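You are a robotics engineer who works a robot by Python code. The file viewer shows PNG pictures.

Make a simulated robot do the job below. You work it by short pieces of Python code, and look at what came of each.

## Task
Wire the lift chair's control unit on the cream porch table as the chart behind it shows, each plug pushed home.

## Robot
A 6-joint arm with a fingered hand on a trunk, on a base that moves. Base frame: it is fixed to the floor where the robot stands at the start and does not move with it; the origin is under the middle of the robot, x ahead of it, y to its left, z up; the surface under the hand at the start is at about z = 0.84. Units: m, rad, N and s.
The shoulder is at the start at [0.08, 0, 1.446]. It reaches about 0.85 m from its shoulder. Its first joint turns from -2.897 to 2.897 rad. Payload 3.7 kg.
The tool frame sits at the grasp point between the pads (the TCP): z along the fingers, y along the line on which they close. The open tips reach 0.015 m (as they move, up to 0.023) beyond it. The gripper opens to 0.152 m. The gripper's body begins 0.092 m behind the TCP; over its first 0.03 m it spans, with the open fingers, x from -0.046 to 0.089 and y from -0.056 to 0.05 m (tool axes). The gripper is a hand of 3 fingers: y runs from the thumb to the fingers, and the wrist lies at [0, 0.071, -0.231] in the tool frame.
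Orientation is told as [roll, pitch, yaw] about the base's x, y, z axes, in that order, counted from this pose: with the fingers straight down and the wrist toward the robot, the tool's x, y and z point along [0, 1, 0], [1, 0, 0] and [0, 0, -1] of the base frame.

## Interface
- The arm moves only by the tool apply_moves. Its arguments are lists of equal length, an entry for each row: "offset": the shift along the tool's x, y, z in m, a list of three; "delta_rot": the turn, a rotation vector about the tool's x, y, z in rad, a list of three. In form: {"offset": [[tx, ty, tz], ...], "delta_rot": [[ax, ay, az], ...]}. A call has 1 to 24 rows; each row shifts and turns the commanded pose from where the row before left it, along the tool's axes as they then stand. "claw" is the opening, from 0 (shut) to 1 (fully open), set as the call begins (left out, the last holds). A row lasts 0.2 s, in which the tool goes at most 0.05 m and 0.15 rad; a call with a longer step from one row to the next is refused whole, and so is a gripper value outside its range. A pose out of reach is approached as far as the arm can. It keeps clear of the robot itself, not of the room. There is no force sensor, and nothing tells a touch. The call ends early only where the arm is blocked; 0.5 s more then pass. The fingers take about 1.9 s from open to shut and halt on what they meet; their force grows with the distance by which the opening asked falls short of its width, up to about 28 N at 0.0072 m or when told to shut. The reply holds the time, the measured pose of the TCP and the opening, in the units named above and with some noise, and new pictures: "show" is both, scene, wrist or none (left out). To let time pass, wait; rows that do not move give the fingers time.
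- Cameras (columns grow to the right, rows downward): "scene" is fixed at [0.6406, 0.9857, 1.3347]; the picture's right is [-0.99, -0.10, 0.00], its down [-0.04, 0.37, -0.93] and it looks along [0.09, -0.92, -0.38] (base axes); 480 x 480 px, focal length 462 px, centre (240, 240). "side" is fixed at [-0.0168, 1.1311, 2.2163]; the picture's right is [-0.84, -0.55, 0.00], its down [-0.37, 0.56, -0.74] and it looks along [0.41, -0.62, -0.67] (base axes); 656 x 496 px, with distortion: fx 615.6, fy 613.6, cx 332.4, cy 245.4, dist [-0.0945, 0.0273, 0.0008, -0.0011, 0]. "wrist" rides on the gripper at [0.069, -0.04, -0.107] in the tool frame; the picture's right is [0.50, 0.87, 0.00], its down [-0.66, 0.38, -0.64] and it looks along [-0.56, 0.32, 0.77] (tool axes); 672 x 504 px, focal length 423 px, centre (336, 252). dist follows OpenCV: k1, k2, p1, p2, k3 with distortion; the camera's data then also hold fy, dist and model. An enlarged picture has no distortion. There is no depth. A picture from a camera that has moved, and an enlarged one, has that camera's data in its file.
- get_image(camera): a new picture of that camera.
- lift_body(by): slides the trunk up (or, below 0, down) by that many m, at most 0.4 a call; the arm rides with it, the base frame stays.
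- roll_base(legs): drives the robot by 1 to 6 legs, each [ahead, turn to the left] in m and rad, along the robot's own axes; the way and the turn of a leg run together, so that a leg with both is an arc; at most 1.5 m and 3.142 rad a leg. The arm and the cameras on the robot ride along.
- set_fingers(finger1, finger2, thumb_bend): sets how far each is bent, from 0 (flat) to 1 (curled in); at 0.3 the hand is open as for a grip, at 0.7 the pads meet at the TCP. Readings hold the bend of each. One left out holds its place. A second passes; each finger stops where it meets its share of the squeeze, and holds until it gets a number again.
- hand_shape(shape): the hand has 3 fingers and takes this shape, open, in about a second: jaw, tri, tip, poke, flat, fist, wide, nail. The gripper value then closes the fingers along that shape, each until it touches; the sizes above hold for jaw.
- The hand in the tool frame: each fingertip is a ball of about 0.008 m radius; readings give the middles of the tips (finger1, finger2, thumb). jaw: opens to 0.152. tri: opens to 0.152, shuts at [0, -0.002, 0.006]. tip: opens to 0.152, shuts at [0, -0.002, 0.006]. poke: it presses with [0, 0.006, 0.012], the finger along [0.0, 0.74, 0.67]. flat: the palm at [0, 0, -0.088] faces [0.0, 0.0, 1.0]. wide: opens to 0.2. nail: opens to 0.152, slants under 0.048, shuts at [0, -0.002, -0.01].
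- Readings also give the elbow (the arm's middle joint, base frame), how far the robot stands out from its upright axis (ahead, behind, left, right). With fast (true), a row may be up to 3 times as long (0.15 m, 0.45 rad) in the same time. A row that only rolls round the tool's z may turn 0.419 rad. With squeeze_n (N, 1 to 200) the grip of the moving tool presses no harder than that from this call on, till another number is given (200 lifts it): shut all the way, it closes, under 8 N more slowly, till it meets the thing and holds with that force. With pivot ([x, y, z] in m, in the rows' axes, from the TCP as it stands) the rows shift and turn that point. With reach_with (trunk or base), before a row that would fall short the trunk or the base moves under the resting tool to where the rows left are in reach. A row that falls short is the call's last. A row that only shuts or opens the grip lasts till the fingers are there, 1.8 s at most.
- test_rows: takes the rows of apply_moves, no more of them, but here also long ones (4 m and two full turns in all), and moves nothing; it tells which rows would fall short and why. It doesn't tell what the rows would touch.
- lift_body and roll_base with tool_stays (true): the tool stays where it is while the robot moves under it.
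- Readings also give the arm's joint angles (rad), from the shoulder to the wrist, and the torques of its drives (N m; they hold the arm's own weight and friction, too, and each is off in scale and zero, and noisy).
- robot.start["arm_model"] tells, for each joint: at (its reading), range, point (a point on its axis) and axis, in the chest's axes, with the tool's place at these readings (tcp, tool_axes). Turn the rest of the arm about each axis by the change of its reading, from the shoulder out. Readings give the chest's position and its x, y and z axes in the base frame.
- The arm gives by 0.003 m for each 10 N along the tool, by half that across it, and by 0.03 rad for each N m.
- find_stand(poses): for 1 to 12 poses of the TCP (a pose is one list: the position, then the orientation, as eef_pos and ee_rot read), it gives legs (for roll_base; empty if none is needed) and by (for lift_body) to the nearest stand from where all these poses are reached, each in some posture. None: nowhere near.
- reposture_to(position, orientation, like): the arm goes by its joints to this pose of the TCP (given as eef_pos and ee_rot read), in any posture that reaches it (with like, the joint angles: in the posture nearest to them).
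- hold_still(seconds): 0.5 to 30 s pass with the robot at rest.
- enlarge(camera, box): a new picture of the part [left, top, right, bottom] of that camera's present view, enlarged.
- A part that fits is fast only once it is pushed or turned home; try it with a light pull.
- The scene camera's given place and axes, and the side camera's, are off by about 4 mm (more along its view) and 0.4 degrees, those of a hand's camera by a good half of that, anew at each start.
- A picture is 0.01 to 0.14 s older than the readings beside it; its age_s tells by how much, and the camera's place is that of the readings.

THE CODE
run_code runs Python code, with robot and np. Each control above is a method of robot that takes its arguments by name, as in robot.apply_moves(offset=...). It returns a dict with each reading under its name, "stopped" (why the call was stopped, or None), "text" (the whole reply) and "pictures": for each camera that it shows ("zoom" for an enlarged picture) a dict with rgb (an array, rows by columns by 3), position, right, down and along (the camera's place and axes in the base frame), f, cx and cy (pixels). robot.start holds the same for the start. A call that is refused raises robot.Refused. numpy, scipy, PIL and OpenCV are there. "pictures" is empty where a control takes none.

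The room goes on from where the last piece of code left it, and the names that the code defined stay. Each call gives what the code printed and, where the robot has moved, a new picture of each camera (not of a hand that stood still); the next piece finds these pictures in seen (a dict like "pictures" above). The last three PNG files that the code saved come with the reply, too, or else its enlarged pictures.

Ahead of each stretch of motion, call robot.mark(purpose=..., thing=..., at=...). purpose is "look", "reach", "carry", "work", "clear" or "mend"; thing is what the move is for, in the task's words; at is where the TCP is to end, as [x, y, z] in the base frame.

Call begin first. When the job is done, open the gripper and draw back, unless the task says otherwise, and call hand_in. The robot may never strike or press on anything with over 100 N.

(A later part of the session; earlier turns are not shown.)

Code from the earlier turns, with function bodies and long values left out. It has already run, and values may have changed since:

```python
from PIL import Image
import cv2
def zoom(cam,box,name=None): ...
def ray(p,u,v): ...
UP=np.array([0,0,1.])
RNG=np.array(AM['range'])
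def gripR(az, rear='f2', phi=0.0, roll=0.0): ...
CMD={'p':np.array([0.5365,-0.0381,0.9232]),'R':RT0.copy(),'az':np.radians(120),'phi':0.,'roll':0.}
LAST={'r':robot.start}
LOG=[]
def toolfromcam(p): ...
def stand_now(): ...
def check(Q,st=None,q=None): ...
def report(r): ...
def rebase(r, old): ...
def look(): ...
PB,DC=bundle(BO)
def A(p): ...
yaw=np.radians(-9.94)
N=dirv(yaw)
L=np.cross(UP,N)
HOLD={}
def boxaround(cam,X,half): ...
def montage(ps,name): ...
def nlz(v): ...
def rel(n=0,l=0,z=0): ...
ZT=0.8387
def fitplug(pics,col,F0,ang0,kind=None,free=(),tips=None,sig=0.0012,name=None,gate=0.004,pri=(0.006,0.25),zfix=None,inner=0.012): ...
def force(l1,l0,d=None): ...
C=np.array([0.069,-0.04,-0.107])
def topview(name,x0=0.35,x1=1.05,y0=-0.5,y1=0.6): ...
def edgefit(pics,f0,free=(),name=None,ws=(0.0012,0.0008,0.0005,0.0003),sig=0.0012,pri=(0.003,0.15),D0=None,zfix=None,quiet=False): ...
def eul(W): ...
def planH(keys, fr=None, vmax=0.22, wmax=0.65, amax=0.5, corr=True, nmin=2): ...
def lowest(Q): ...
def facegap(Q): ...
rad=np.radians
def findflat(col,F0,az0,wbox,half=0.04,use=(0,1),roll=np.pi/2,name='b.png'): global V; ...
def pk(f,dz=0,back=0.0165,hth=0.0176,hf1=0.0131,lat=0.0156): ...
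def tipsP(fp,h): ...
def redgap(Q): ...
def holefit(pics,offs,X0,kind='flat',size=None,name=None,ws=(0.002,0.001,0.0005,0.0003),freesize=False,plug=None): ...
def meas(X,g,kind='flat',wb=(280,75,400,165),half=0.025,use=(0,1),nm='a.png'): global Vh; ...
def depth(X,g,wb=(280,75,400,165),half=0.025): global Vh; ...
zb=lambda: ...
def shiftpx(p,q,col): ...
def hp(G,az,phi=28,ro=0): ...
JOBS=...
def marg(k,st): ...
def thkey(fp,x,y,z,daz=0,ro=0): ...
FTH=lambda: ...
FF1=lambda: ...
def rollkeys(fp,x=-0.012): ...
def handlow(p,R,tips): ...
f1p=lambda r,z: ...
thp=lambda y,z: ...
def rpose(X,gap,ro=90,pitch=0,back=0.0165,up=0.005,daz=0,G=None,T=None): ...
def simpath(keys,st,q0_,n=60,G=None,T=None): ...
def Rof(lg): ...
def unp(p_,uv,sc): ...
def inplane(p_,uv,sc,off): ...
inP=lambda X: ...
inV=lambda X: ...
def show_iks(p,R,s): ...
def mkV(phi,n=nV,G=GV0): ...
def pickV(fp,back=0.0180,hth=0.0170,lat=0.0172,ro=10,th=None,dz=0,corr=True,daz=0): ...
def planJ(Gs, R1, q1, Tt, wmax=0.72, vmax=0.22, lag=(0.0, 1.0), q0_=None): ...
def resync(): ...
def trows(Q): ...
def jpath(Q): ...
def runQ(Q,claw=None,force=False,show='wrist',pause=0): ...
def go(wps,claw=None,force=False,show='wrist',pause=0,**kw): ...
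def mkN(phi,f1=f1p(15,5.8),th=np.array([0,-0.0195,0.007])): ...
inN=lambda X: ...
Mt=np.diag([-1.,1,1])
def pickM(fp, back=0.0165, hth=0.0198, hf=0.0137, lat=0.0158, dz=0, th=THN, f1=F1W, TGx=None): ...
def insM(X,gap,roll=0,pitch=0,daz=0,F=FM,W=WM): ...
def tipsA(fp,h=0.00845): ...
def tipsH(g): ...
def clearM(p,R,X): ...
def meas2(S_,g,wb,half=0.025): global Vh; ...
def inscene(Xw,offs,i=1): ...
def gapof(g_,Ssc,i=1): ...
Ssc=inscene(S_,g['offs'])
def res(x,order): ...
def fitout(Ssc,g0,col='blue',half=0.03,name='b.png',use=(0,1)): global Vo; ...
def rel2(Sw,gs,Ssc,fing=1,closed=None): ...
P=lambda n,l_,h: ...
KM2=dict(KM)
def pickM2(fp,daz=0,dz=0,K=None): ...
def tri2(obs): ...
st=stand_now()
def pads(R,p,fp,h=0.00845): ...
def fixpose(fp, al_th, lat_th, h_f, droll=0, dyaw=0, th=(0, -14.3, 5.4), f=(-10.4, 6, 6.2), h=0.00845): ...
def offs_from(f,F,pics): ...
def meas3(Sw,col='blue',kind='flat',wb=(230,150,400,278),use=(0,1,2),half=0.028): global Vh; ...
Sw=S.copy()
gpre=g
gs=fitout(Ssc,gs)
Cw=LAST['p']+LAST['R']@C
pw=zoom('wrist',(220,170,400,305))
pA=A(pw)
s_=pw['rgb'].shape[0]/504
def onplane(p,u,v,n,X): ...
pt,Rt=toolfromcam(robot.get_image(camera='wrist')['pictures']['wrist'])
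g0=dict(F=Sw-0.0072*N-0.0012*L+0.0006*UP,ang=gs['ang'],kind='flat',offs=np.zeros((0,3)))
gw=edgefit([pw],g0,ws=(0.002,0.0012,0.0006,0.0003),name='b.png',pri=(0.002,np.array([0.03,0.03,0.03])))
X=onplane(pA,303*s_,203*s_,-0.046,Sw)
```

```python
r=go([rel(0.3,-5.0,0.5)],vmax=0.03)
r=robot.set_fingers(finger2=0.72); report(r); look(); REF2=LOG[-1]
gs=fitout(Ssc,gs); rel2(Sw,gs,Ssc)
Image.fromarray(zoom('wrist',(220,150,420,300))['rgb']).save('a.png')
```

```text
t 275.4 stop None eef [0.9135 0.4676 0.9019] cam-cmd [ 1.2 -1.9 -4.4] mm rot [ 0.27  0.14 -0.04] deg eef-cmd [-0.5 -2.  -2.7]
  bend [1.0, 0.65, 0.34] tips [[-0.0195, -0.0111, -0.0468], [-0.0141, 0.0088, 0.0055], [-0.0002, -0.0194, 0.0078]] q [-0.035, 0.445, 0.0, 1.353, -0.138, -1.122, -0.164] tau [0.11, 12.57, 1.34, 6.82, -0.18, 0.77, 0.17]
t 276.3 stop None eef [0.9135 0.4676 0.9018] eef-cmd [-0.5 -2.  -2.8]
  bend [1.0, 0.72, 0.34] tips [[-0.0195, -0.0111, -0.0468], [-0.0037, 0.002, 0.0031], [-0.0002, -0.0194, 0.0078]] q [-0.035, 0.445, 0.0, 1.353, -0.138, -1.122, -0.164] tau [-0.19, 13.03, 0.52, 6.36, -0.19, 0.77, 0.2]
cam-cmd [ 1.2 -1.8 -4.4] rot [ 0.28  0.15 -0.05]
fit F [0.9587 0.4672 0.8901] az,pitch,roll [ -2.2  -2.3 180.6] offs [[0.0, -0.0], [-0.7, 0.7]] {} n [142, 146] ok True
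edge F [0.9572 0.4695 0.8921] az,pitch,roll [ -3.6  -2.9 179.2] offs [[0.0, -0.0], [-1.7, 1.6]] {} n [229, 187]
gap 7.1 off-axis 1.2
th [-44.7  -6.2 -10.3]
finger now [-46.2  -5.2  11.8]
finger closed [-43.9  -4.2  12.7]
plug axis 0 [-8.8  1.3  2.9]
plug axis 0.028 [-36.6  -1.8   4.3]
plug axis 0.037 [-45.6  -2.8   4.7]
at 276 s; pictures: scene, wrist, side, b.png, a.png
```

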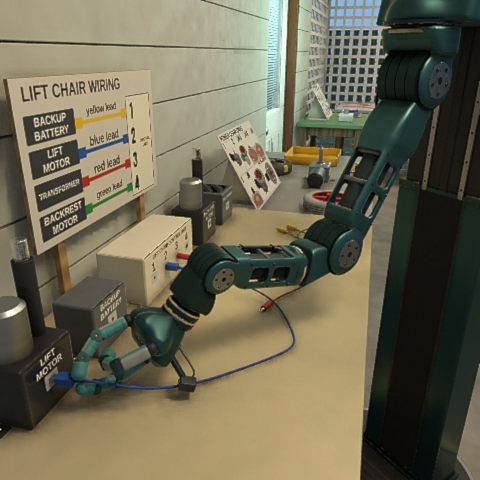

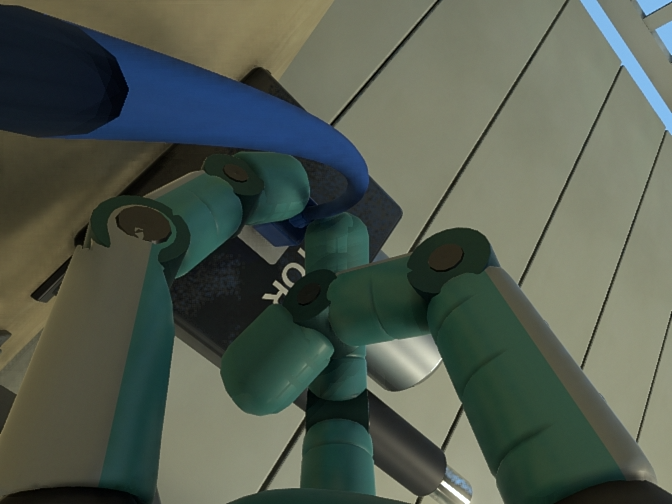

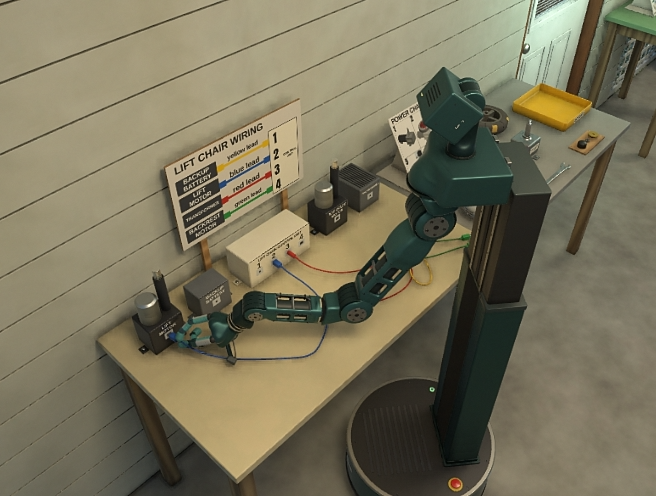

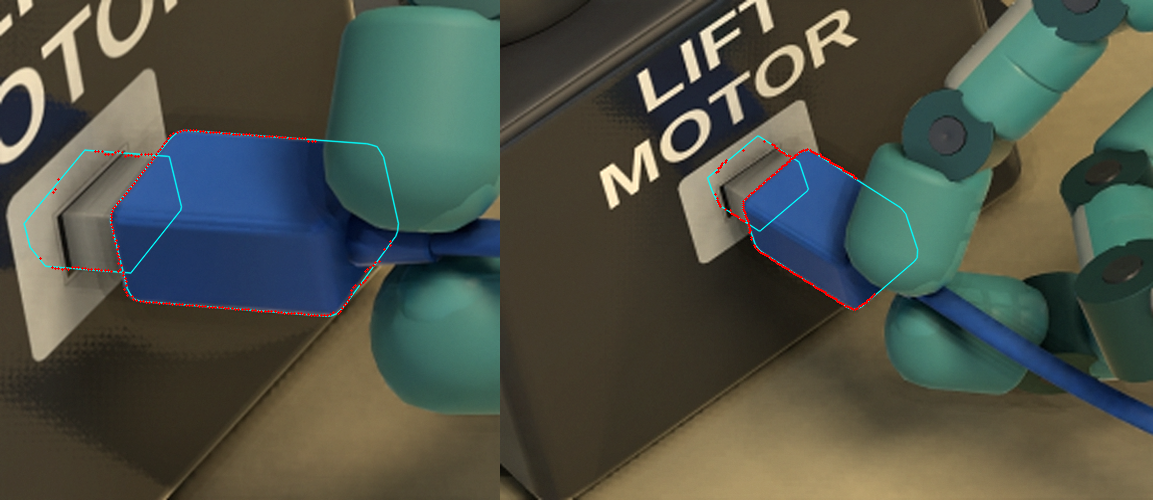

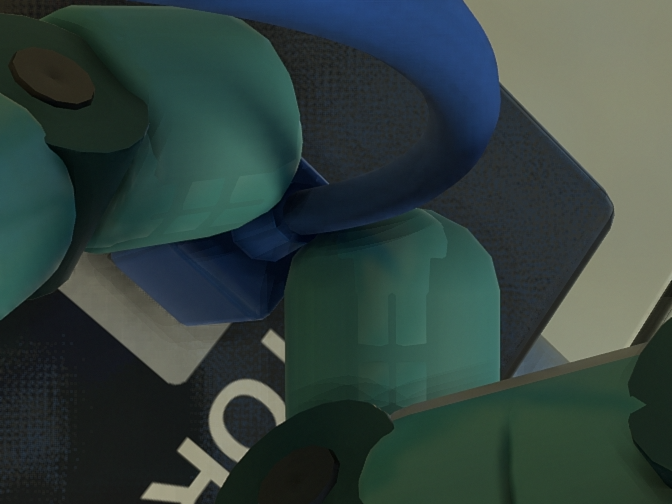

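```python
robot.mark(purpose='work',thing='blue lead plug home in the lift motor socket',at=(CMD['p']+0.02*N+0.005*L).round(4).tolist())
r=go([rel(4,0.8,0),rel(9,4.0,0),rel(17,5.2,0)],vmax=0.018); force(LOG[-1],REF2)
g0=dict(gs); g0['F']=Ssc-0.004*N; g0['ang']=np.array([yaw,0,np.pi])
gs=fitout(Ssc,g0); rel2(Sw,gs,Ssc)
```

```text
t 277.9 stop None eef [0.9234 0.4734 0.8999] cam-cmd [-9.2  3.2 -5.5] mm rot [0.24 0.59 0.41] deg eef-cmd [-8.3  1.6 -4.7]
  bend [1.0, 0.73, 0.34] tips [[-0.0195, -0.0111, -0.0468], [-0.0023, 0.001, 0.0029], [0.0, -0.0194, 0.0083]] q [-0.021, 0.487, 0.0, 1.279, -0.122, -1.096, -0.182] tau [9.0, 17.56, 1.04, 7.66, -1.62, 1.75, 1.45]
dtau [ 9.19  4.53  1.3  -1.43  0.98  1.25] per N along n [ 0.513  0.255  0.071 -0.127  0.063  0.078] F(n,l,z) [14.3 -0.2  0.7] n only 14.8
fit F [0.9629 0.4672 0.889 ] az,pitch,roll [-11.3  -0.1 178.3] offs [[-0.0, -0.0], [0.5, 1.3]] {} n [146, 225] ok True
edge F [0.9608 0.4707 0.8919] az,pitch,roll [-11.8  -0.4 177.7] offs [[-0.0, -0.0], [-1.0, 2.5]] {} n [194, 150]
gap 2.8 off-axis 0.2
th [-37.4   2.2 -12.1]
finger now [-40.   3.   9.]
finger closed [-36.6   3.7  11.1]
plug axis 0 [-5.5  3.1  2.7]
plug axis 0.028 [-33.5   4.    2.9]
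plug axis 0.037 [-42.5   4.3   3. ]
at 278 s; pictures: scene, wrist, side, b.png
```

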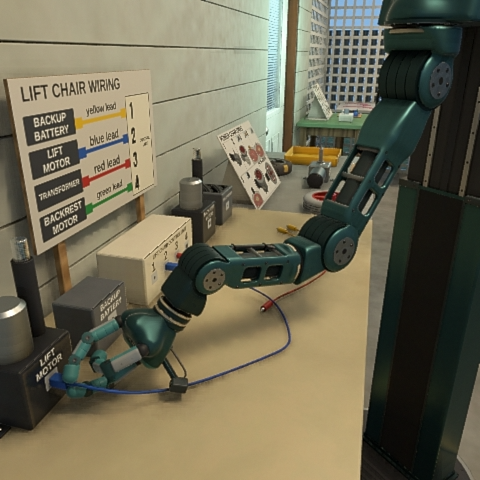

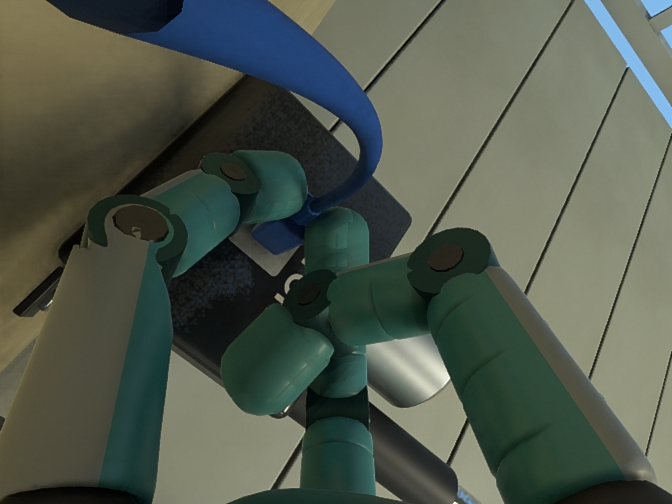

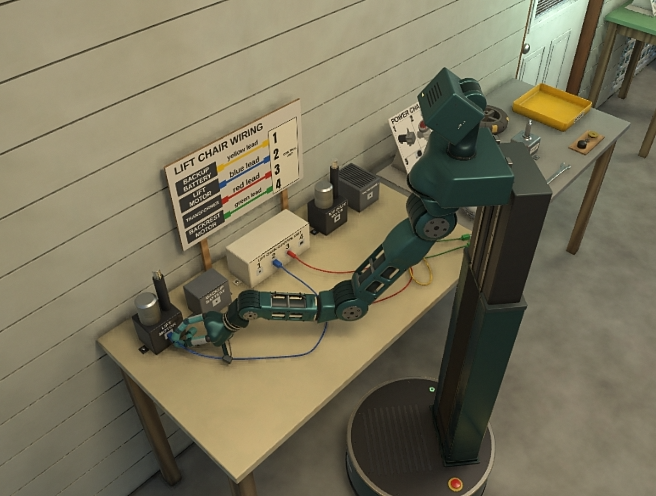

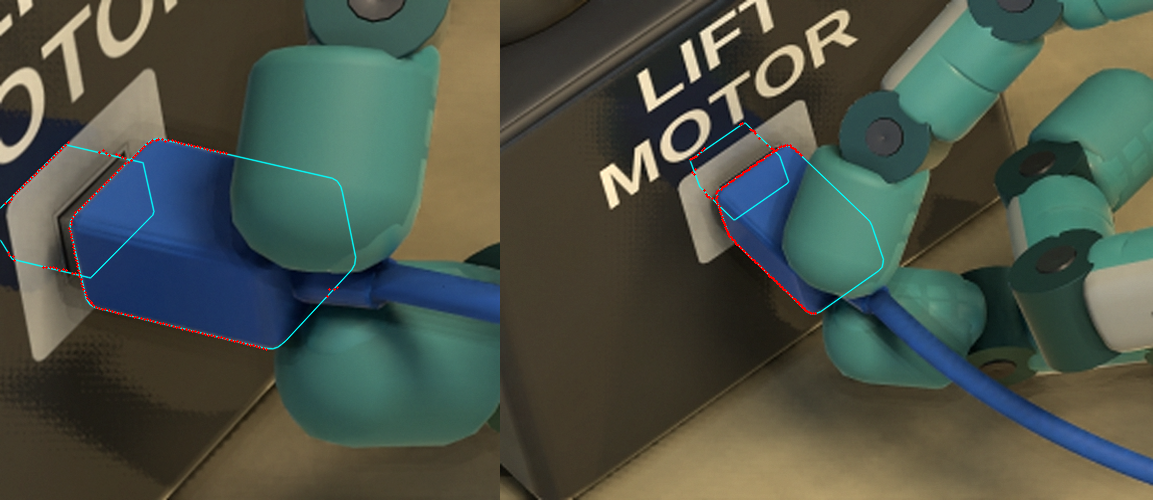

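```python
r=go([rel(7,-2.8,1.2)],vmax=0.018); force(LOG[-1],REF2)
g0['F']=Ssc-0.0005*N
gs=fitout(Ssc,g0); rel2(Sw,gs,Ssc)
```

```text
t 279.0 stop None eef [0.9275 0.4711 0.9007] cam-cmd [-10.3   4.2  -5.1] mm rot [0.17 0.66 0.68] deg eef-cmd [-10.6   3.3  -5.1]
  bend [1.0, 0.73, 0.34] tips [[-0.0195, -0.0111, -0.0468], [-0.0023, 0.001, 0.0029], [0.0, -0.0194, 0.0083]] q [-0.009, 0.494, 0.0, 1.271, -0.108, -1.094, -0.201] tau [12.25, 18.53, 0.87, 8.48, -2.13, 1.84, 1.88]
dtau [12.44  5.5   2.12 -1.94  1.07  1.68] per N along n [ 0.512  0.258  0.072 -0.126  0.066  0.079] F(n,l,z) [15.5 -5.3  3.3] n only 19.5
fit F [0.9662 0.4663 0.8889] az,pitch,roll [-10.2  -0.6 177.8] offs [[0.0, -0.0], [-0.5, 0.3]] {} n [149, 222] ok True
edge F [0.9656 0.4674 0.8899] az,pitch,roll [-10.1  -0.  178.1] offs [[0.0, -0.0], [-0.9, 0.7]] {} n [155, 151]
gap -0.5 off-axis 0.0
th [-32.4   0.4 -10.9]
finger now [-35.    1.2  10.2]
finger closed [-31.6   2.   12.3]
plug axis 0 [-0.2  0.7  0.7]
plug axis 0.028 [-28.2   0.8   0.7]
plug axis 0.037 [-37.2   0.8   0.8]
at 279 s; pictures: scene, wrist, side, b.png
```

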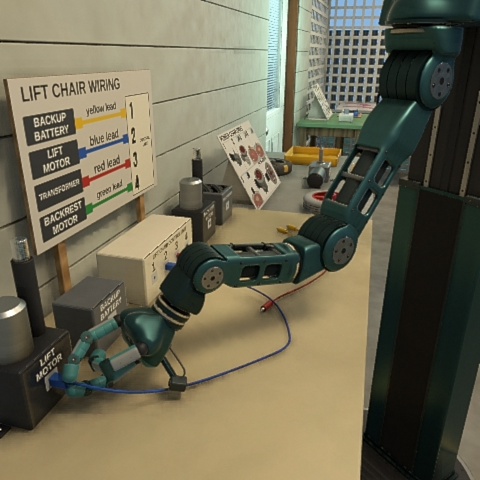

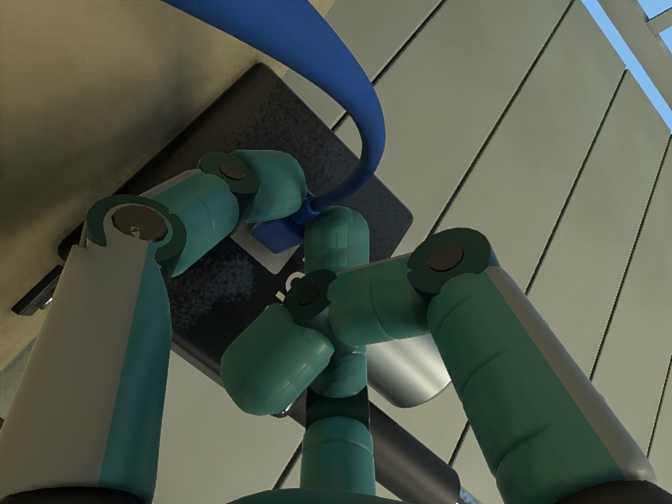

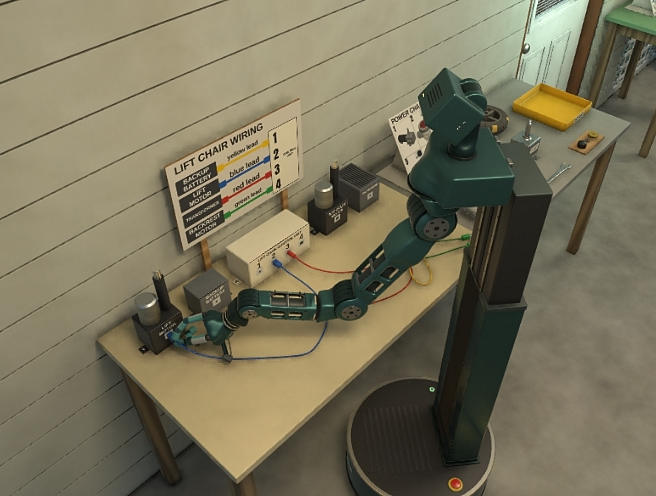

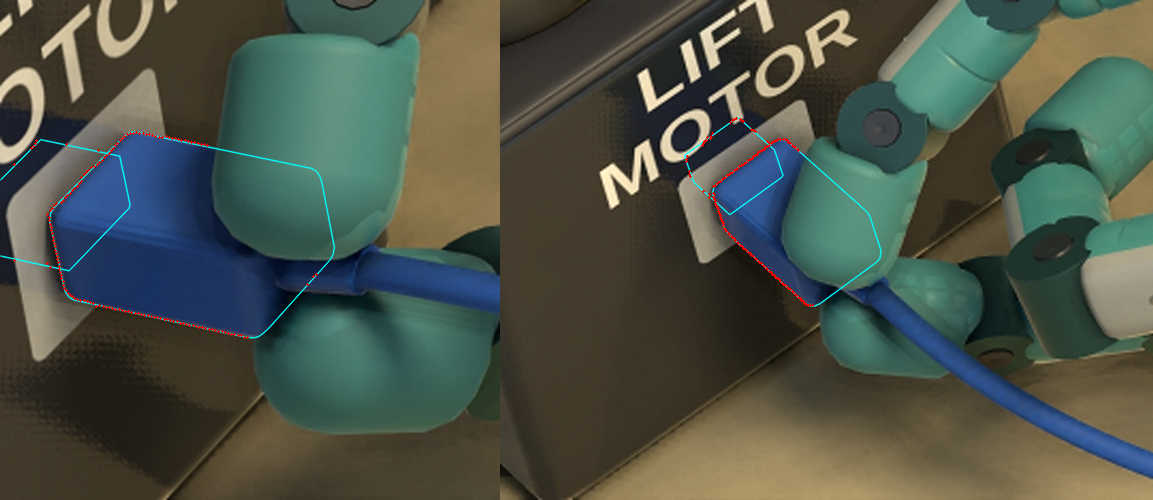

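```python
r=go([rel(-16,4.2,-1.0)],vmax=0.03); force(LOG[-1],REF2)
gs=fitout(Ssc,gs); rel2(Sw,gs,Ssc)
```

```text
t 280.3 stop None eef [0.9236 0.473  0.9009] cam-cmd [-0.3 -0.7 -5.4] mm rot [ 0.3   0.18 -0.17] deg eef-cmd [ 0.6 -1.7 -3.9]
  bend [1.0, 0.72, 0.34] tips [[-0.0195, -0.0111, -0.0468], [-0.0037, 0.0022, 0.0036], [0.0, -0.0194, 0.0083]] q [-0.031, 0.48, 0.0, 1.292, -0.138, -1.098, -0.162] tau [-1.71, 13.8, 0.81, 6.44, -0.22, 1.11, 0.2]
dtau [-1.52  0.77  0.08 -0.03  0.34  0.  ] per N along n [ 0.513  0.251  0.068 -0.127  0.059  0.078] F(n,l,z) [ 1.7  3.2 -0.6] n only -0.1
fit F [0.966  0.4665 0.8892] az,pitch,roll [ -9.9  -0.1 177.9] offs [[0.0, -0.0], [-0.6, 0.4]] {} n [162, 240] ok True
edge F [0.9657 0.4673 0.8899] az,pitch,roll [-10.    0.2 177.9] offs [[0.0, -0.0], [-0.9, 0.6]] {} n [175, 162]
gap -0.5 off-axis 0.1
th [-36.9   1.5 -11.4]
finger now [-38.2   2.5  11. ]
finger closed [-36.3   3.   11.8]
plug axis 0 [-0.1  0.7  0.7]
plug axis 0.028 [-28.1   0.7   0.6]
plug axis 0.037 [-37.1   0.7   0.6]
at 280 s; pictures: scene, wrist, side, b.png
```

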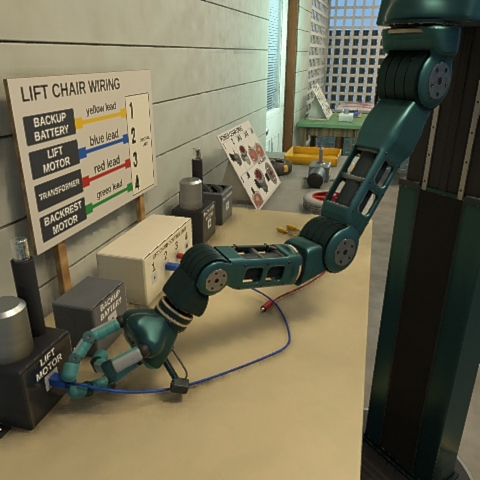

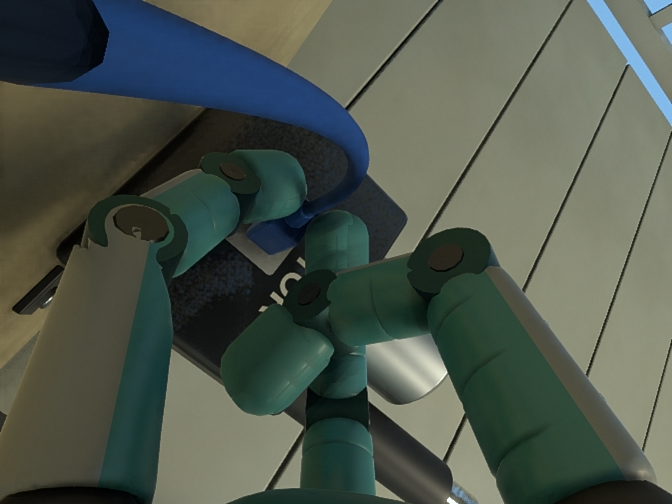

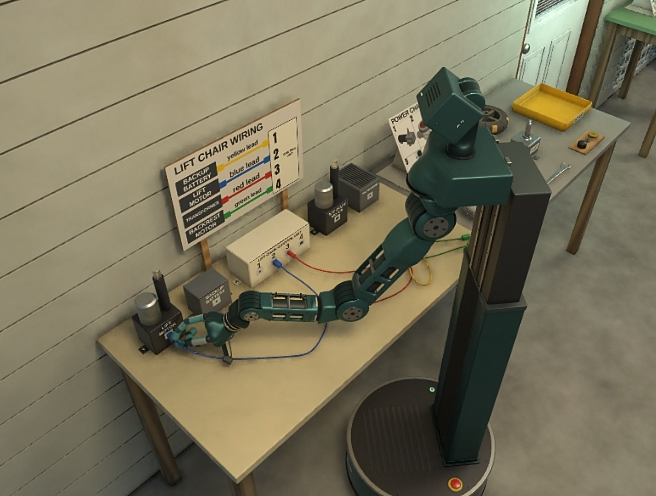

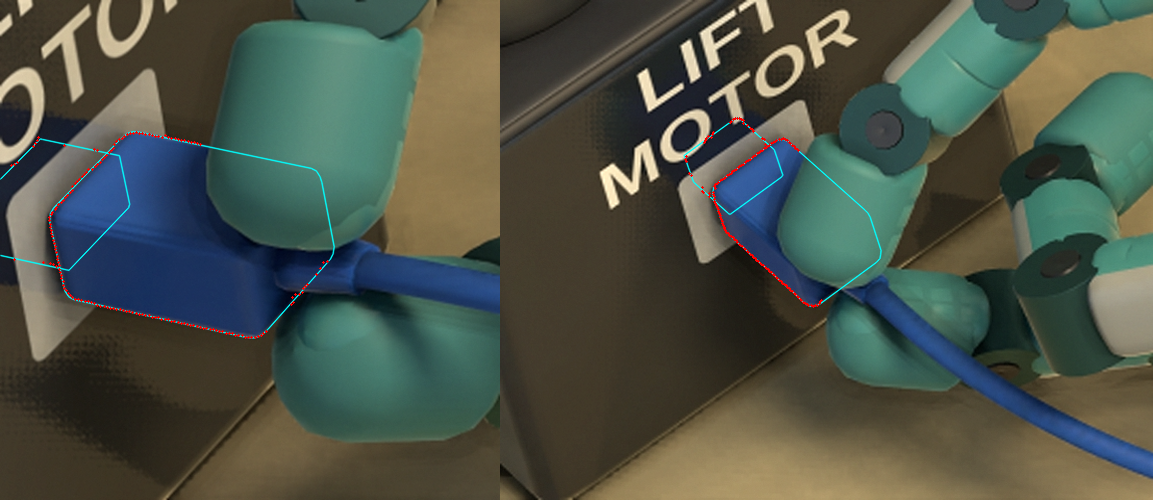

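```python
X=np.array([0.55,-0.3,ZT])
Vt=[zoom('scene',boxaround('scene',X,0.2)),zoom('side',boxaround('side',X,0.2))]; montage(Vt,'a.png')
topview('b.png',x0=0.35,x1=0.95,y0=-0.5,y1=0.3)
print(JOBS.keys()); 
for k,(p,R) in JOBS.items(): print(k,p.round(3))
```

```text
dict_keys(['b2', 'b2up', 'lm', 'lm2', 'bb', 's1', 's4', 'tr', 'red', 'yA', 'yB', 'g1', 'g2', 'bmL'])
b2 [0.66  0.316 0.853]
b2up [0.668 0.322 0.901]
lm [0.927 0.469 0.894]
lm2 [0.921 0.471 0.889]
bb [0.898 0.302 0.894]
s1 [0.868 0.134 0.889]
s4 [ 0.837 -0.044  0.889]
tr [ 0.778 -0.379  0.889]
red [0.66  0.133 0.853]
yA [ 0.638 -0.287  0.853]
yB [ 0.605 -0.317  0.853]
g1 [ 0.467 -0.386  0.853]
g2 [ 0.437 -0.366  0.853]
bmL [ 0.809 -0.21   0.894]
at 280 s; pictures: a.png, b.png
```

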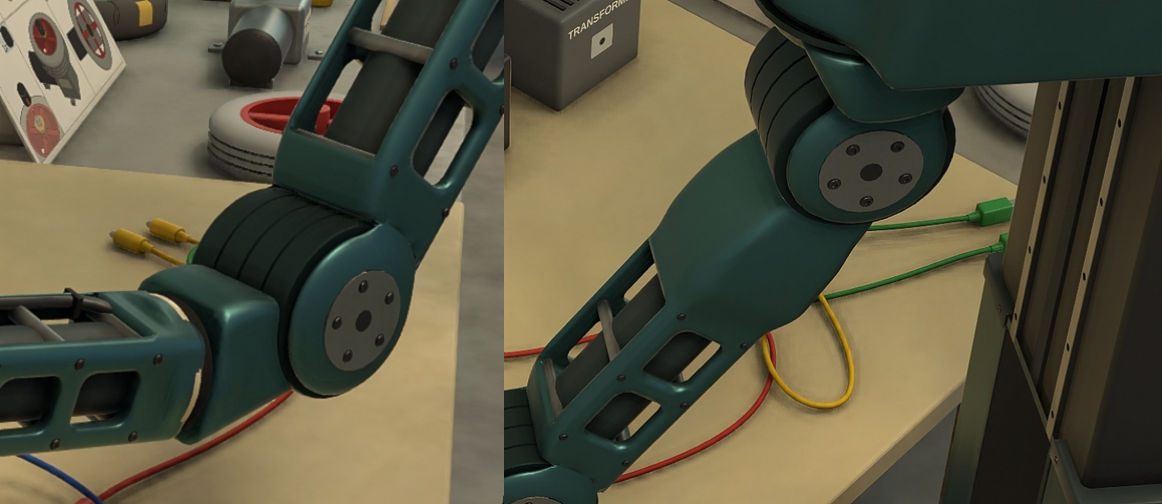

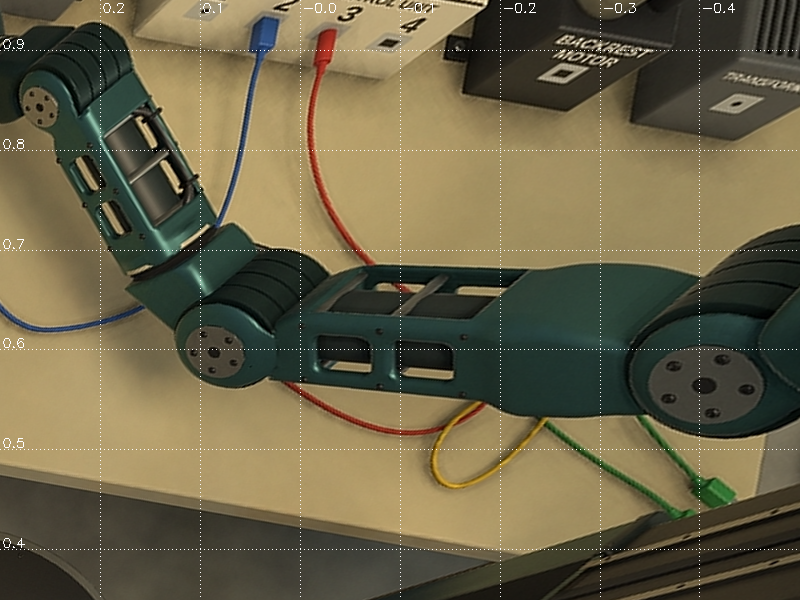

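```python
FRM=(np.array([-0.002,-0.009,0.006]),HOLD['W'].copy())
G0=CMD['p']+CMD['R']@FRM[0]; e0=eul(CMD['R']@FRM[1]); e0[2]%=2*np.pi; print(np.degrees(e0))
keys=[(G0-0.006*N-0.022*L+0.001*UP,e0[0],e0[1],e0[2]-rad(14)),(G0-0.03*N-0.05*L+0.03*UP,e0[0]+rad(3),e0[1],e0[2]-rad(36)),(G0-0.09*N-0.09*L+0.05*UP,e0[0]+rad(5),e0[1],e0[2]-rad(55))]
Q=planH(keys,fr=FRM,corr=False,wmax=0.6); print(len(Q),check(Q)); print((lowest(Q)*1000).round(0)); print((facegap(Q)*1000).round(0))
d=LAST['p']-CMD['p']
for k in Q[:8]:
    R=gripR(k[3],'f2',k[4],k[5]); print([nlz(k[:3]+d+R@np.array(t)-Sw).round(0).tolist() for t in (LAST['r']['fingertips'][2],Mt@f1p(20,6),C)])
print(RNG)
```

```text
[-10.0239  -6.7528 176.9458]
11 {'n': 11, 'margin': 0.0, 'err': 0.0354, 'jump': 0.13, 'q': array([-0.24,  0.61,  1.61, -0.77, -2.01, -0.88])}
[ 14.  20.  26.  35.  50.  66.  81.  95. 107. 115. 118.]
[ 51.  52.  55.  58.  62.  68.  76.  90. 109. 125. 130.]
[[-37.0, -1.0, -12.0], [-27.0, -2.0, 20.0], [-159.0, -61.0, -22.0]]
[[-39.0, -8.0, -12.0], [-28.0, -7.0, 21.0], [-160.0, -70.0, -18.0]]
[[-42.0, -19.0, -11.0], [-32.0, -14.0, 21.0], [-162.0, -83.0, -10.0]]
[[-46.0, -29.0, -8.0], [-36.0, -20.0, 24.0], [-165.0, -94.0, 0.0]]
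[[-52.0, -37.0, 1.0], [-42.0, -25.0, 32.0], [-169.0, -105.0, 17.0]]
[[-59.0, -46.0, 12.0], [-50.0, -30.0, 41.0], [-174.0, -115.0, 34.0]]
[[-69.0, -56.0, 21.0], [-60.0, -37.0, 48.0], [-182.0, -126.0, 51.0]]
[[-84.0, -69.0, 29.0], [-76.0, -46.0, 54.0], [-195.0, -137.0, 65.0]]
[[-2.8623  2.8623]
 [-1.1519  2.1642]
 [ 0.      0.    ]
 [ 0.0349  2.5656]
 [-2.8623  2.8623]
 [-2.0071  0.9599]
 [-3.002   3.002 ]]
at 280 s; pictures: none, as the robot has not moved
```

```python
WM3,FM3=gpre['W'],None
WM3=HOLD['W'].copy(); FM3=HOLD['F'].copy()
KM3=dict(KM2); KM3.update(hth=0.0145,hf=0.0142,back=0.018,lat=0.0175,th=np.array([0,-0.015,0.0056]))
fg1=dict(F=np.array([0.458,-0.40,ZT+0.0085]),ang=np.array([rad(-122),0,np.pi/2])); fg2=dict(F=np.array([0.428,-0.38,ZT+0.0085]),ang=np.array([rad(-122),0,np.pi/2]))
p,R=pickM2(fg1,-3,K=KM3); pads(R,p,fg1)
for cz in (1.37,1.42,1.47):
    s_=st[:3]+(cz,); print('--',cz)
    for nm,f_ in (('g1',fg1),('g2',fg2)):
        for dz in (0,0.08):
            p,R=pickM2(f_,-3,dz=dz,K=KM3); print(nm,dz,show_iks(p,R,s_))
    for k in ('s4','bm'):
        for gp in (0.03,-0.013):
            p,R=insM(PB[k],gp,roll=177,pitch=-7,F=FM3,W=WM3); print(k,gp,show_iks(p,R,s_))
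```

```text
th now -18.4 -16.9 14.3
th shut -15.6 -20.3 14.4
f2 r30 -13.0 21.8 16.2
f2 r22 -15.9 14.6 14.1
f2 r12 -19.5 5.7 11.6
-- 1.37
g1 0 [([1.66, 0.23, 1.32, -1.19, -1.76, -0.89], 0.24)]
g1 0.08 [([1.66, 0.23, 1.62, -1.26, -1.87, -1.19], 0.14)]
g2 0 [([1.7, 0.13, 1.46, -1.2, -1.74, -0.95], 0.27)]
g2 0.08 [([1.7, 0.14, 1.75, -1.26, -1.84, -1.24], 0.17)]
s4 0.03 [([1.44, 0.08, 1.55, 0.66, -1.43, -1.69], 0.58)]
s4 -0.013 [([1.37, 0.19, 1.4, 0.65, -1.36, -1.66], 0.65)]
bm 0.03 [([1.76, 0.48, 0.95, 0.69, -1.48, -2.07], 0.53)]
bm -0.013 [([1.69, 0.61, 0.71, 0.71, -1.35, -2.08], 0.66)]
-- 1.42
g1 0 [([1.66, 0.28, 1.05, -1.16, -1.68, -0.69], 0.33)]
g1 0.08 [([1.66, 0.22, 1.45, -1.22, -1.81, -1.01], 0.2)]
g2 0 [([1.7, 0.16, 1.22, -1.18, -1.66, -0.75], 0.35)]
g2 0.08 [([1.7, 0.12, 1.58, -1.22, -1.78, -1.06], 0.23)]
s4 0.03 [([1.44, 0.1, 1.32, 0.69, -1.27, -1.82], 0.74)]
s4 -0.013 [([1.37, 0.22, 1.16, 0.69, -1.2, -1.79], 0.81)]
bm 0.03 [([1.76, 0.61, 0.5, 0.74, -1.24, -2.28], 0.46)]
bm -0.013 []
-- 1.47
g1 0 [([1.66, 0.41, 0.62, -1.15, -1.56, -0.41], 0.45)]
g1 0.08 [([1.66, 0.24, 1.22, -1.18, -1.73, -0.82], 0.28)]
g2 0 [([1.7, 0.25, 0.88, -1.17, -1.56, -0.52], 0.44)]
g2 0.08 [([1.7, 0.14, 1.37, -1.19, -1.71, -0.87], 0.3)]
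s4 0.03 [([1.44, 0.17, 1.02, 0.75, -1.1, -1.98], 0.91)]
s4 -0.013 [([1.37, 0.32, 0.8, 0.78, -1.0, -1.99], 0.77)]
bm 0.03 []
bm -0.013 []
at 280 s; pictures: none, as the robot has not moved
```

```python
keys=[(G0-0.006*N-0.022*L+0.001*UP,e0[0],e0[1],e0[2]-rad(14)),(G0-0.045*N-0.065*L+0.03*UP,e0[0]-rad(2),e0[1],e0[2]-rad(32))]
Q=planH(keys,fr=FRM,corr=False,wmax=0.6); print(len(Q),check(Q)); print((lowest(Q)*1000).round(0))
assert check(Q)['margin']>0.1
robot.mark(purpose='clear',thing='blue lead plug in the lift motor',at=(Q[-1,:3]+0.1*UP).round(4).tolist())
r=robot.set_fingers(finger2=0.62); report(r)
r=runQ(Q)
old=stand_now(); r=robot.lift_body(by=0.10); rebase(r,old); report(r); look(); st=stand_now(); print(st)
X=np.array([0.55,-0.28,ZT])
Vt=[zoom('scene',boxaround('scene',X,0.2)),zoom('side',boxaround('side',X,0.2))]; montage(Vt,'a.png')
topview('b.png',x0=0.35,x1=1.02,y0=-0.5,y1=0.6)
```

```text
7 {'n': 7, 'margin': 0.164, 'err': 0.0, 'jump': 0.17, 'q': array([-0.13,  0.54,  1.59, -0.46, -1.84, -0.46])}
[15. 20. 27. 37. 56. 70. 75.]
t 281.2 stop None eef [0.9237 0.473  0.9   ] eef-cmd [ 0.7 -1.7 -4.8]
  bend [1.0, 0.62, 0.34] tips [[-0.0195, -0.0111, -0.0468], [-0.0203, 0.0121, 0.0065], [0.0, -0.0194, 0.0083]] q [-0.03, 0.478, 0.0, 1.293, -0.136, -1.094, -0.166] tau [0.06, 12.94, 0.98, 6.74, -0.18, 0.87, 0.2]
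t 283.1 stop None eef [0.868  0.4209 0.9299] cam-cmd [-0.6 -2.3 -4.8] mm rot [ 0.17 -0.07 -0.26] deg eef-cmd [-0.4 -2.3 -4.1]
  bend [1.0, 0.62, 0.34] tips [[-0.0195, -0.0111, -0.0468], [-0.0203, 0.0121, 0.0065], [0.0004, -0.0183, 0.0081]] q [-0.129, 0.527, 0.0, 1.59, -0.457, -1.836, -0.447] tau [-0.11, 13.78, 1.23, 4.5, -0.4, 0.52, 0.33]
t 284.8 stop None eef [0.8687 0.4215 1.0289] eef-cmd [ 0.3 -1.7 -5.5]
  bend [1.0, 0.62, 0.34] tips [[-0.0195, -0.0111, -0.0468], [-0.0203, 0.0121, 0.0065], [0.0004, -0.0183, 0.0081]] q [-0.127, 0.529, 0.0, 1.593, -0.457, -1.841, -0.45] tau [-0.06, 13.57, 1.04, 5.73, -0.54, 0.32, 0.12]
cam-cmd [ 0.1 -2.2 -4.5] rot [ 0.32  0.01 -0.19]
(0.3482, 0.0, 0.675, 1.3846)
at 285 s; pictures: scene, wrist, side, a.png, b.png
```

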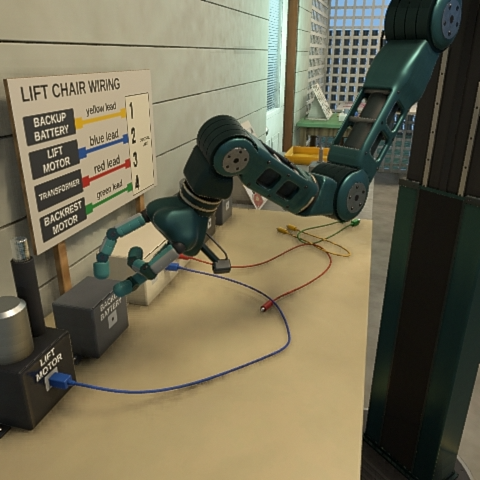

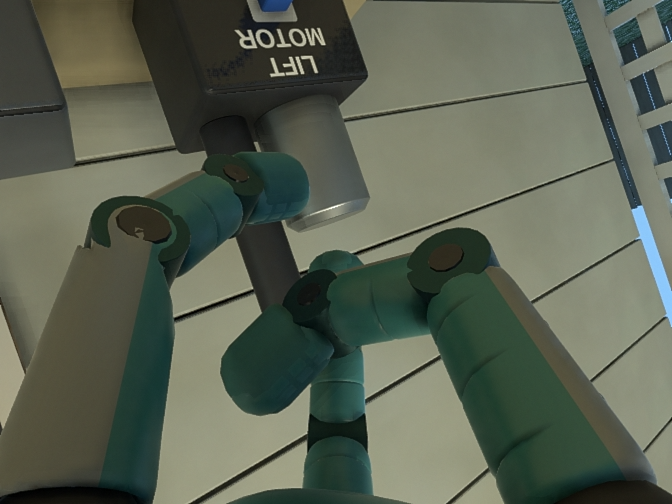

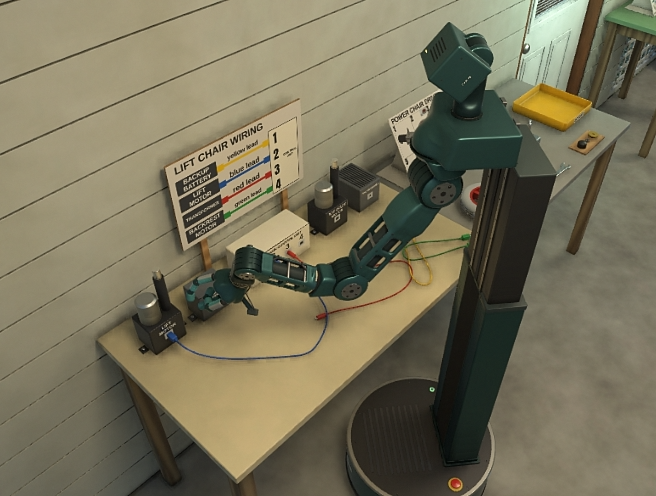

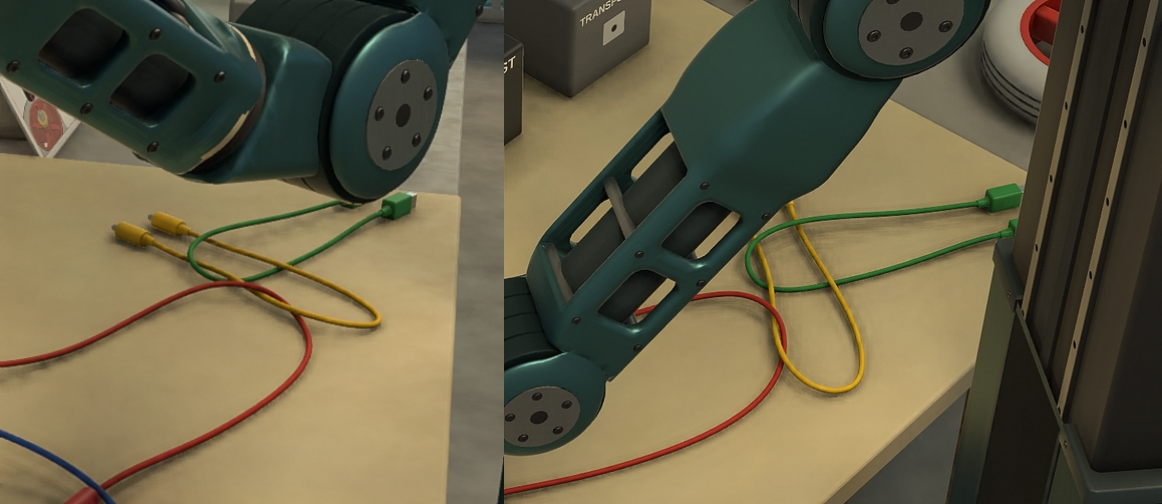

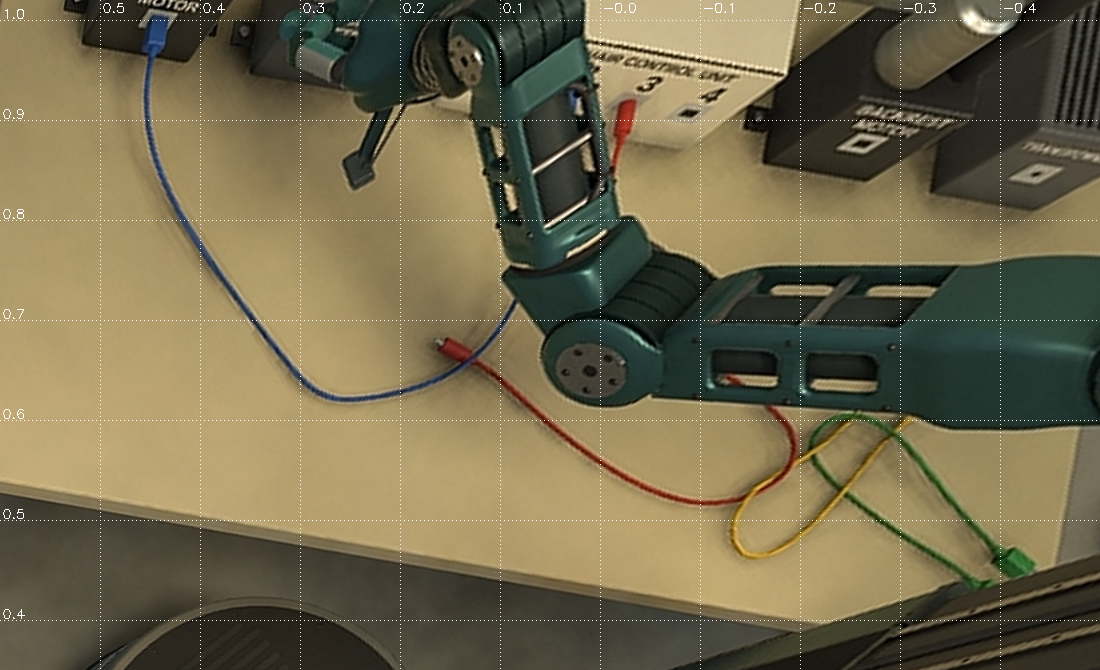

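```python
X=np.array([0.56,-0.21,ZT])
Vt=[zoom('scene',boxaround('scene',X,0.125)),zoom('side',boxaround('side',X,0.115))]
Image.fromarray(np.hstack([cv2.resize(p['rgb'],(int(p['rgb'].shape[1]*800/p['rgb'].shape[0]),800),interpolation=cv2.INTER_CUBIC) for p in Vt])).save('a.png')
X=np.array([0.45,-0.385,ZT+0.008]); Vg=[zoom('scene',boxaround('scene',X,0.06)),zoom('side',boxaround('side',X,0.06))]
X=np.array([0.66,0.14,ZT+0.008]); Vr=[zoom('scene',boxaround('scene',X,0.05)),zoom('side',boxaround('side',X,0.05))]
montage(Vg+Vr[:1],'b.png')
```

```text
at 285 s; pictures: a.png, b.png
```

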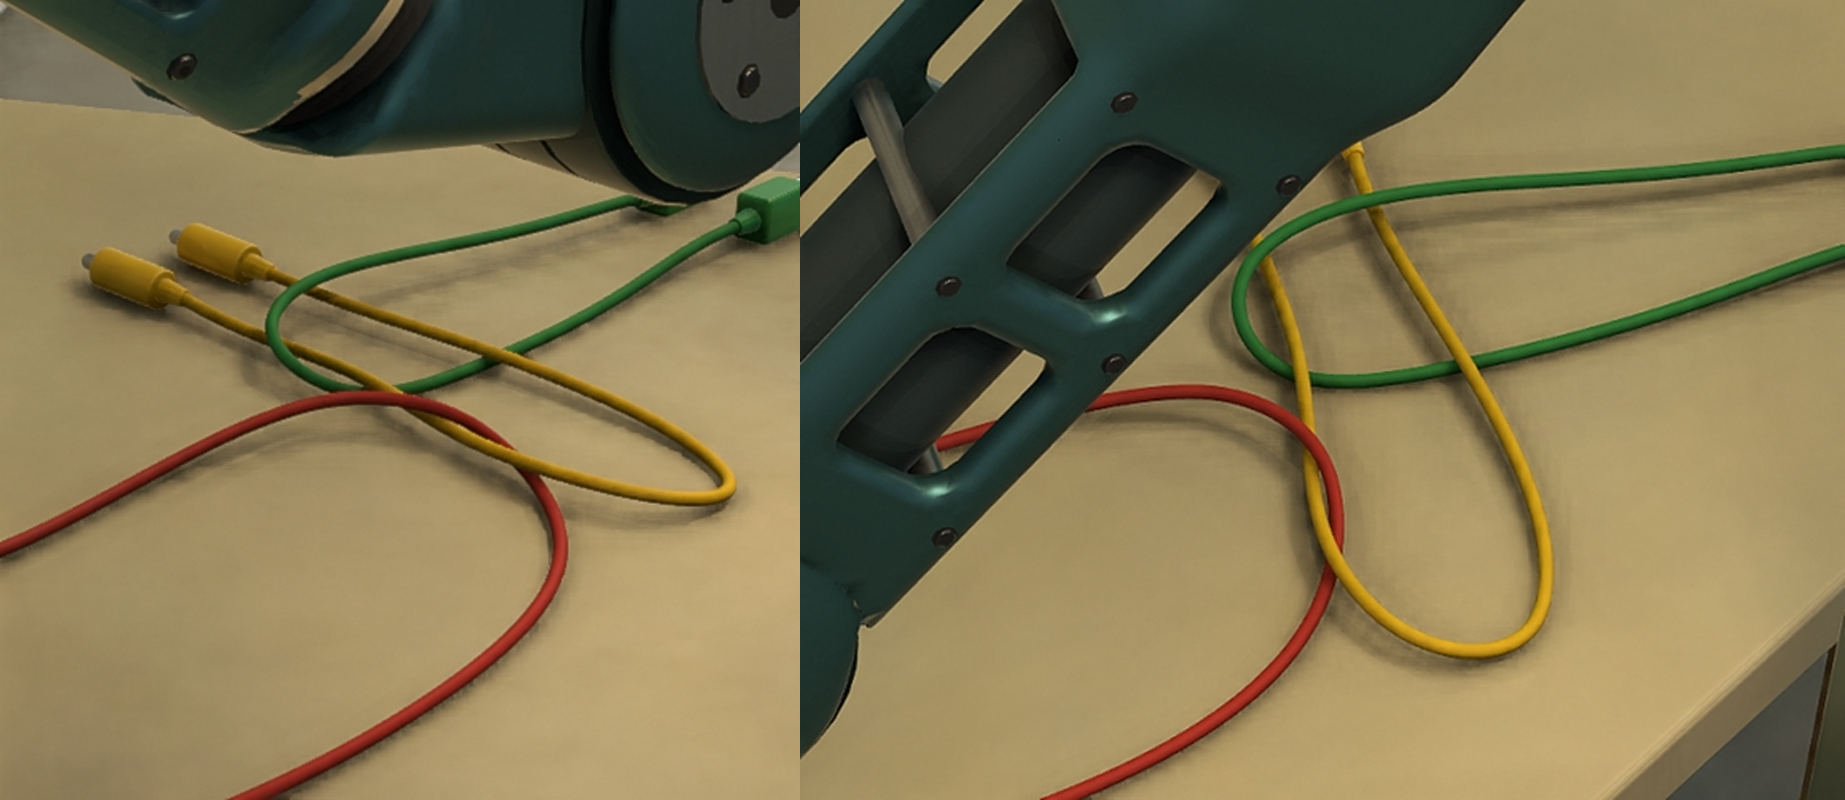

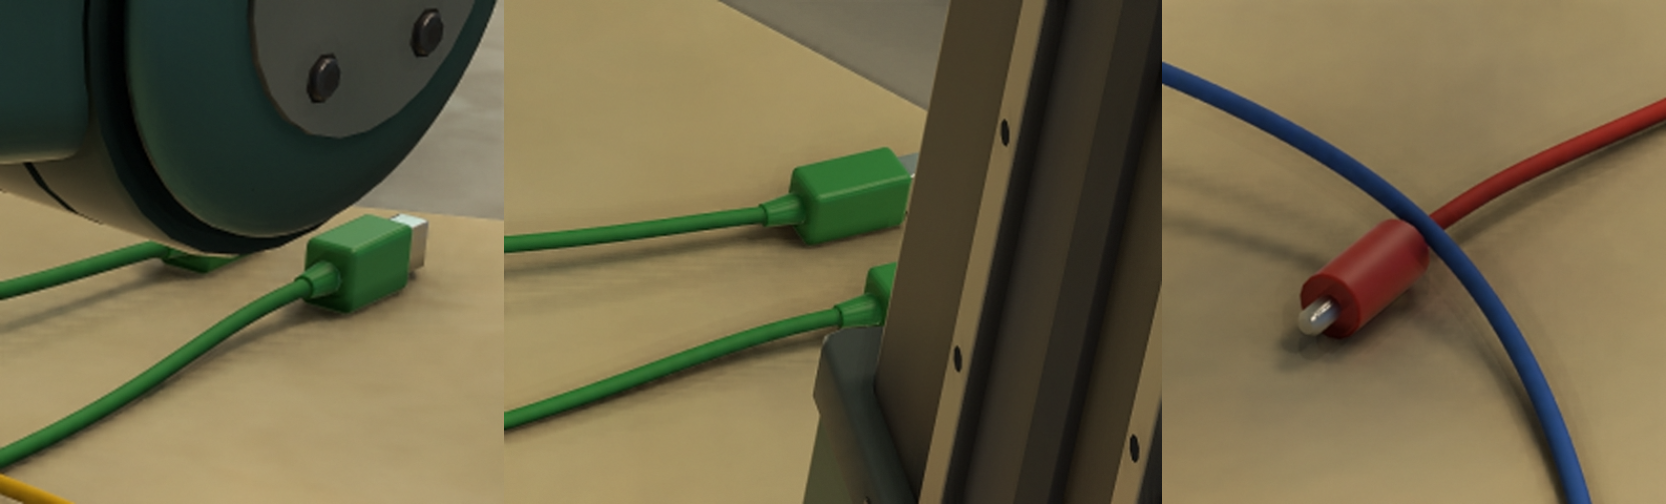

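```python
def onz(p,u,v,z):
    o,d=ray(A(p),u,v); return o+d*(z-o[2])/d[2]
s1_=Vg[1]['rgb'].shape[0]/504; s0_=Vg[0]['rgb'].shape[0]/504
a1=onz(Vg[1],(762-504)*s1_,214*s1_,ZT+0.0087); b1_=onz(Vg[1],(905-504)*s1_,183*s1_,ZT+0.0085); az1=np.arctan2(*(b1_-a1)[1::-1]); print(a1,b1_,np.degrees(az1))
f=fitplug([Vg[1]],'green',b1_,[az1,0,np.pi/2],zfix=ZT+0.0085,pri=(0.01,np.array([0.3,0.05,0.02])),gate=0.005,inner=0.006)
fg1=edgefit([Vg[1]],f,name='a.png',zfix=ZT+0.0085,pri=(0.003,np.array([0.15,0.05,0.02])))
b2_=onz(Vg[0],388*s0_,252*s0_,ZT+0.0085)
f=fitplug([Vg[0]],'green',b2_,[rad(-125),0,np.pi/2],zfix=ZT+0.0085,pri=(0.01,np.array([0.3,0.05,0.02])),gate=0.005,inner=0.006)
fg2=edgefit([Vg[0]],f,name='b.png',zfix=ZT+0.0085,pri=(0.003,np.array([0.15,0.05,0.02])))
a2=onz(Vg[1],(838-504)*s1_,315*s1_,ZT+0.0087); print('g2 relief end',a2,fg2['F']-0.039*fg2['W'][:,0]); print(fg1['W'].T@(a2-fg1['F']))
```

```text
[ 0.4713 -0.3892  0.8474] [ 0.4459 -0.42    0.8472] -129.4824004983392
fit F [ 0.4471 -0.4183  0.8472] az,pitch,roll [-129.5    0.6   90.6] offs [[-0.0, 0.0]] {} n [190] ok True
edge F [ 0.4471 -0.4182  0.8471] az,pitch,roll [-128.    -0.8   90.8] offs [[0.0, -0.0]] {} n [220]
fit F [ 0.417  -0.3904  0.8472] az,pitch,roll [-129.1    0.2   90. ] offs [[-0.0, -0.0]] {} n [187] ok True
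edge F [ 0.4168 -0.392   0.8467] az,pitch,roll [-129.    -0.7   89.9] offs [[-0.0, -0.0]] {} n [258]
g2 relief end [ 0.4396 -0.3646  0.8474] [ 0.4413 -0.3617  0.8472]
[-0.0376  0.0003  0.0389]
at 285 s; pictures: a.png, b.png
```

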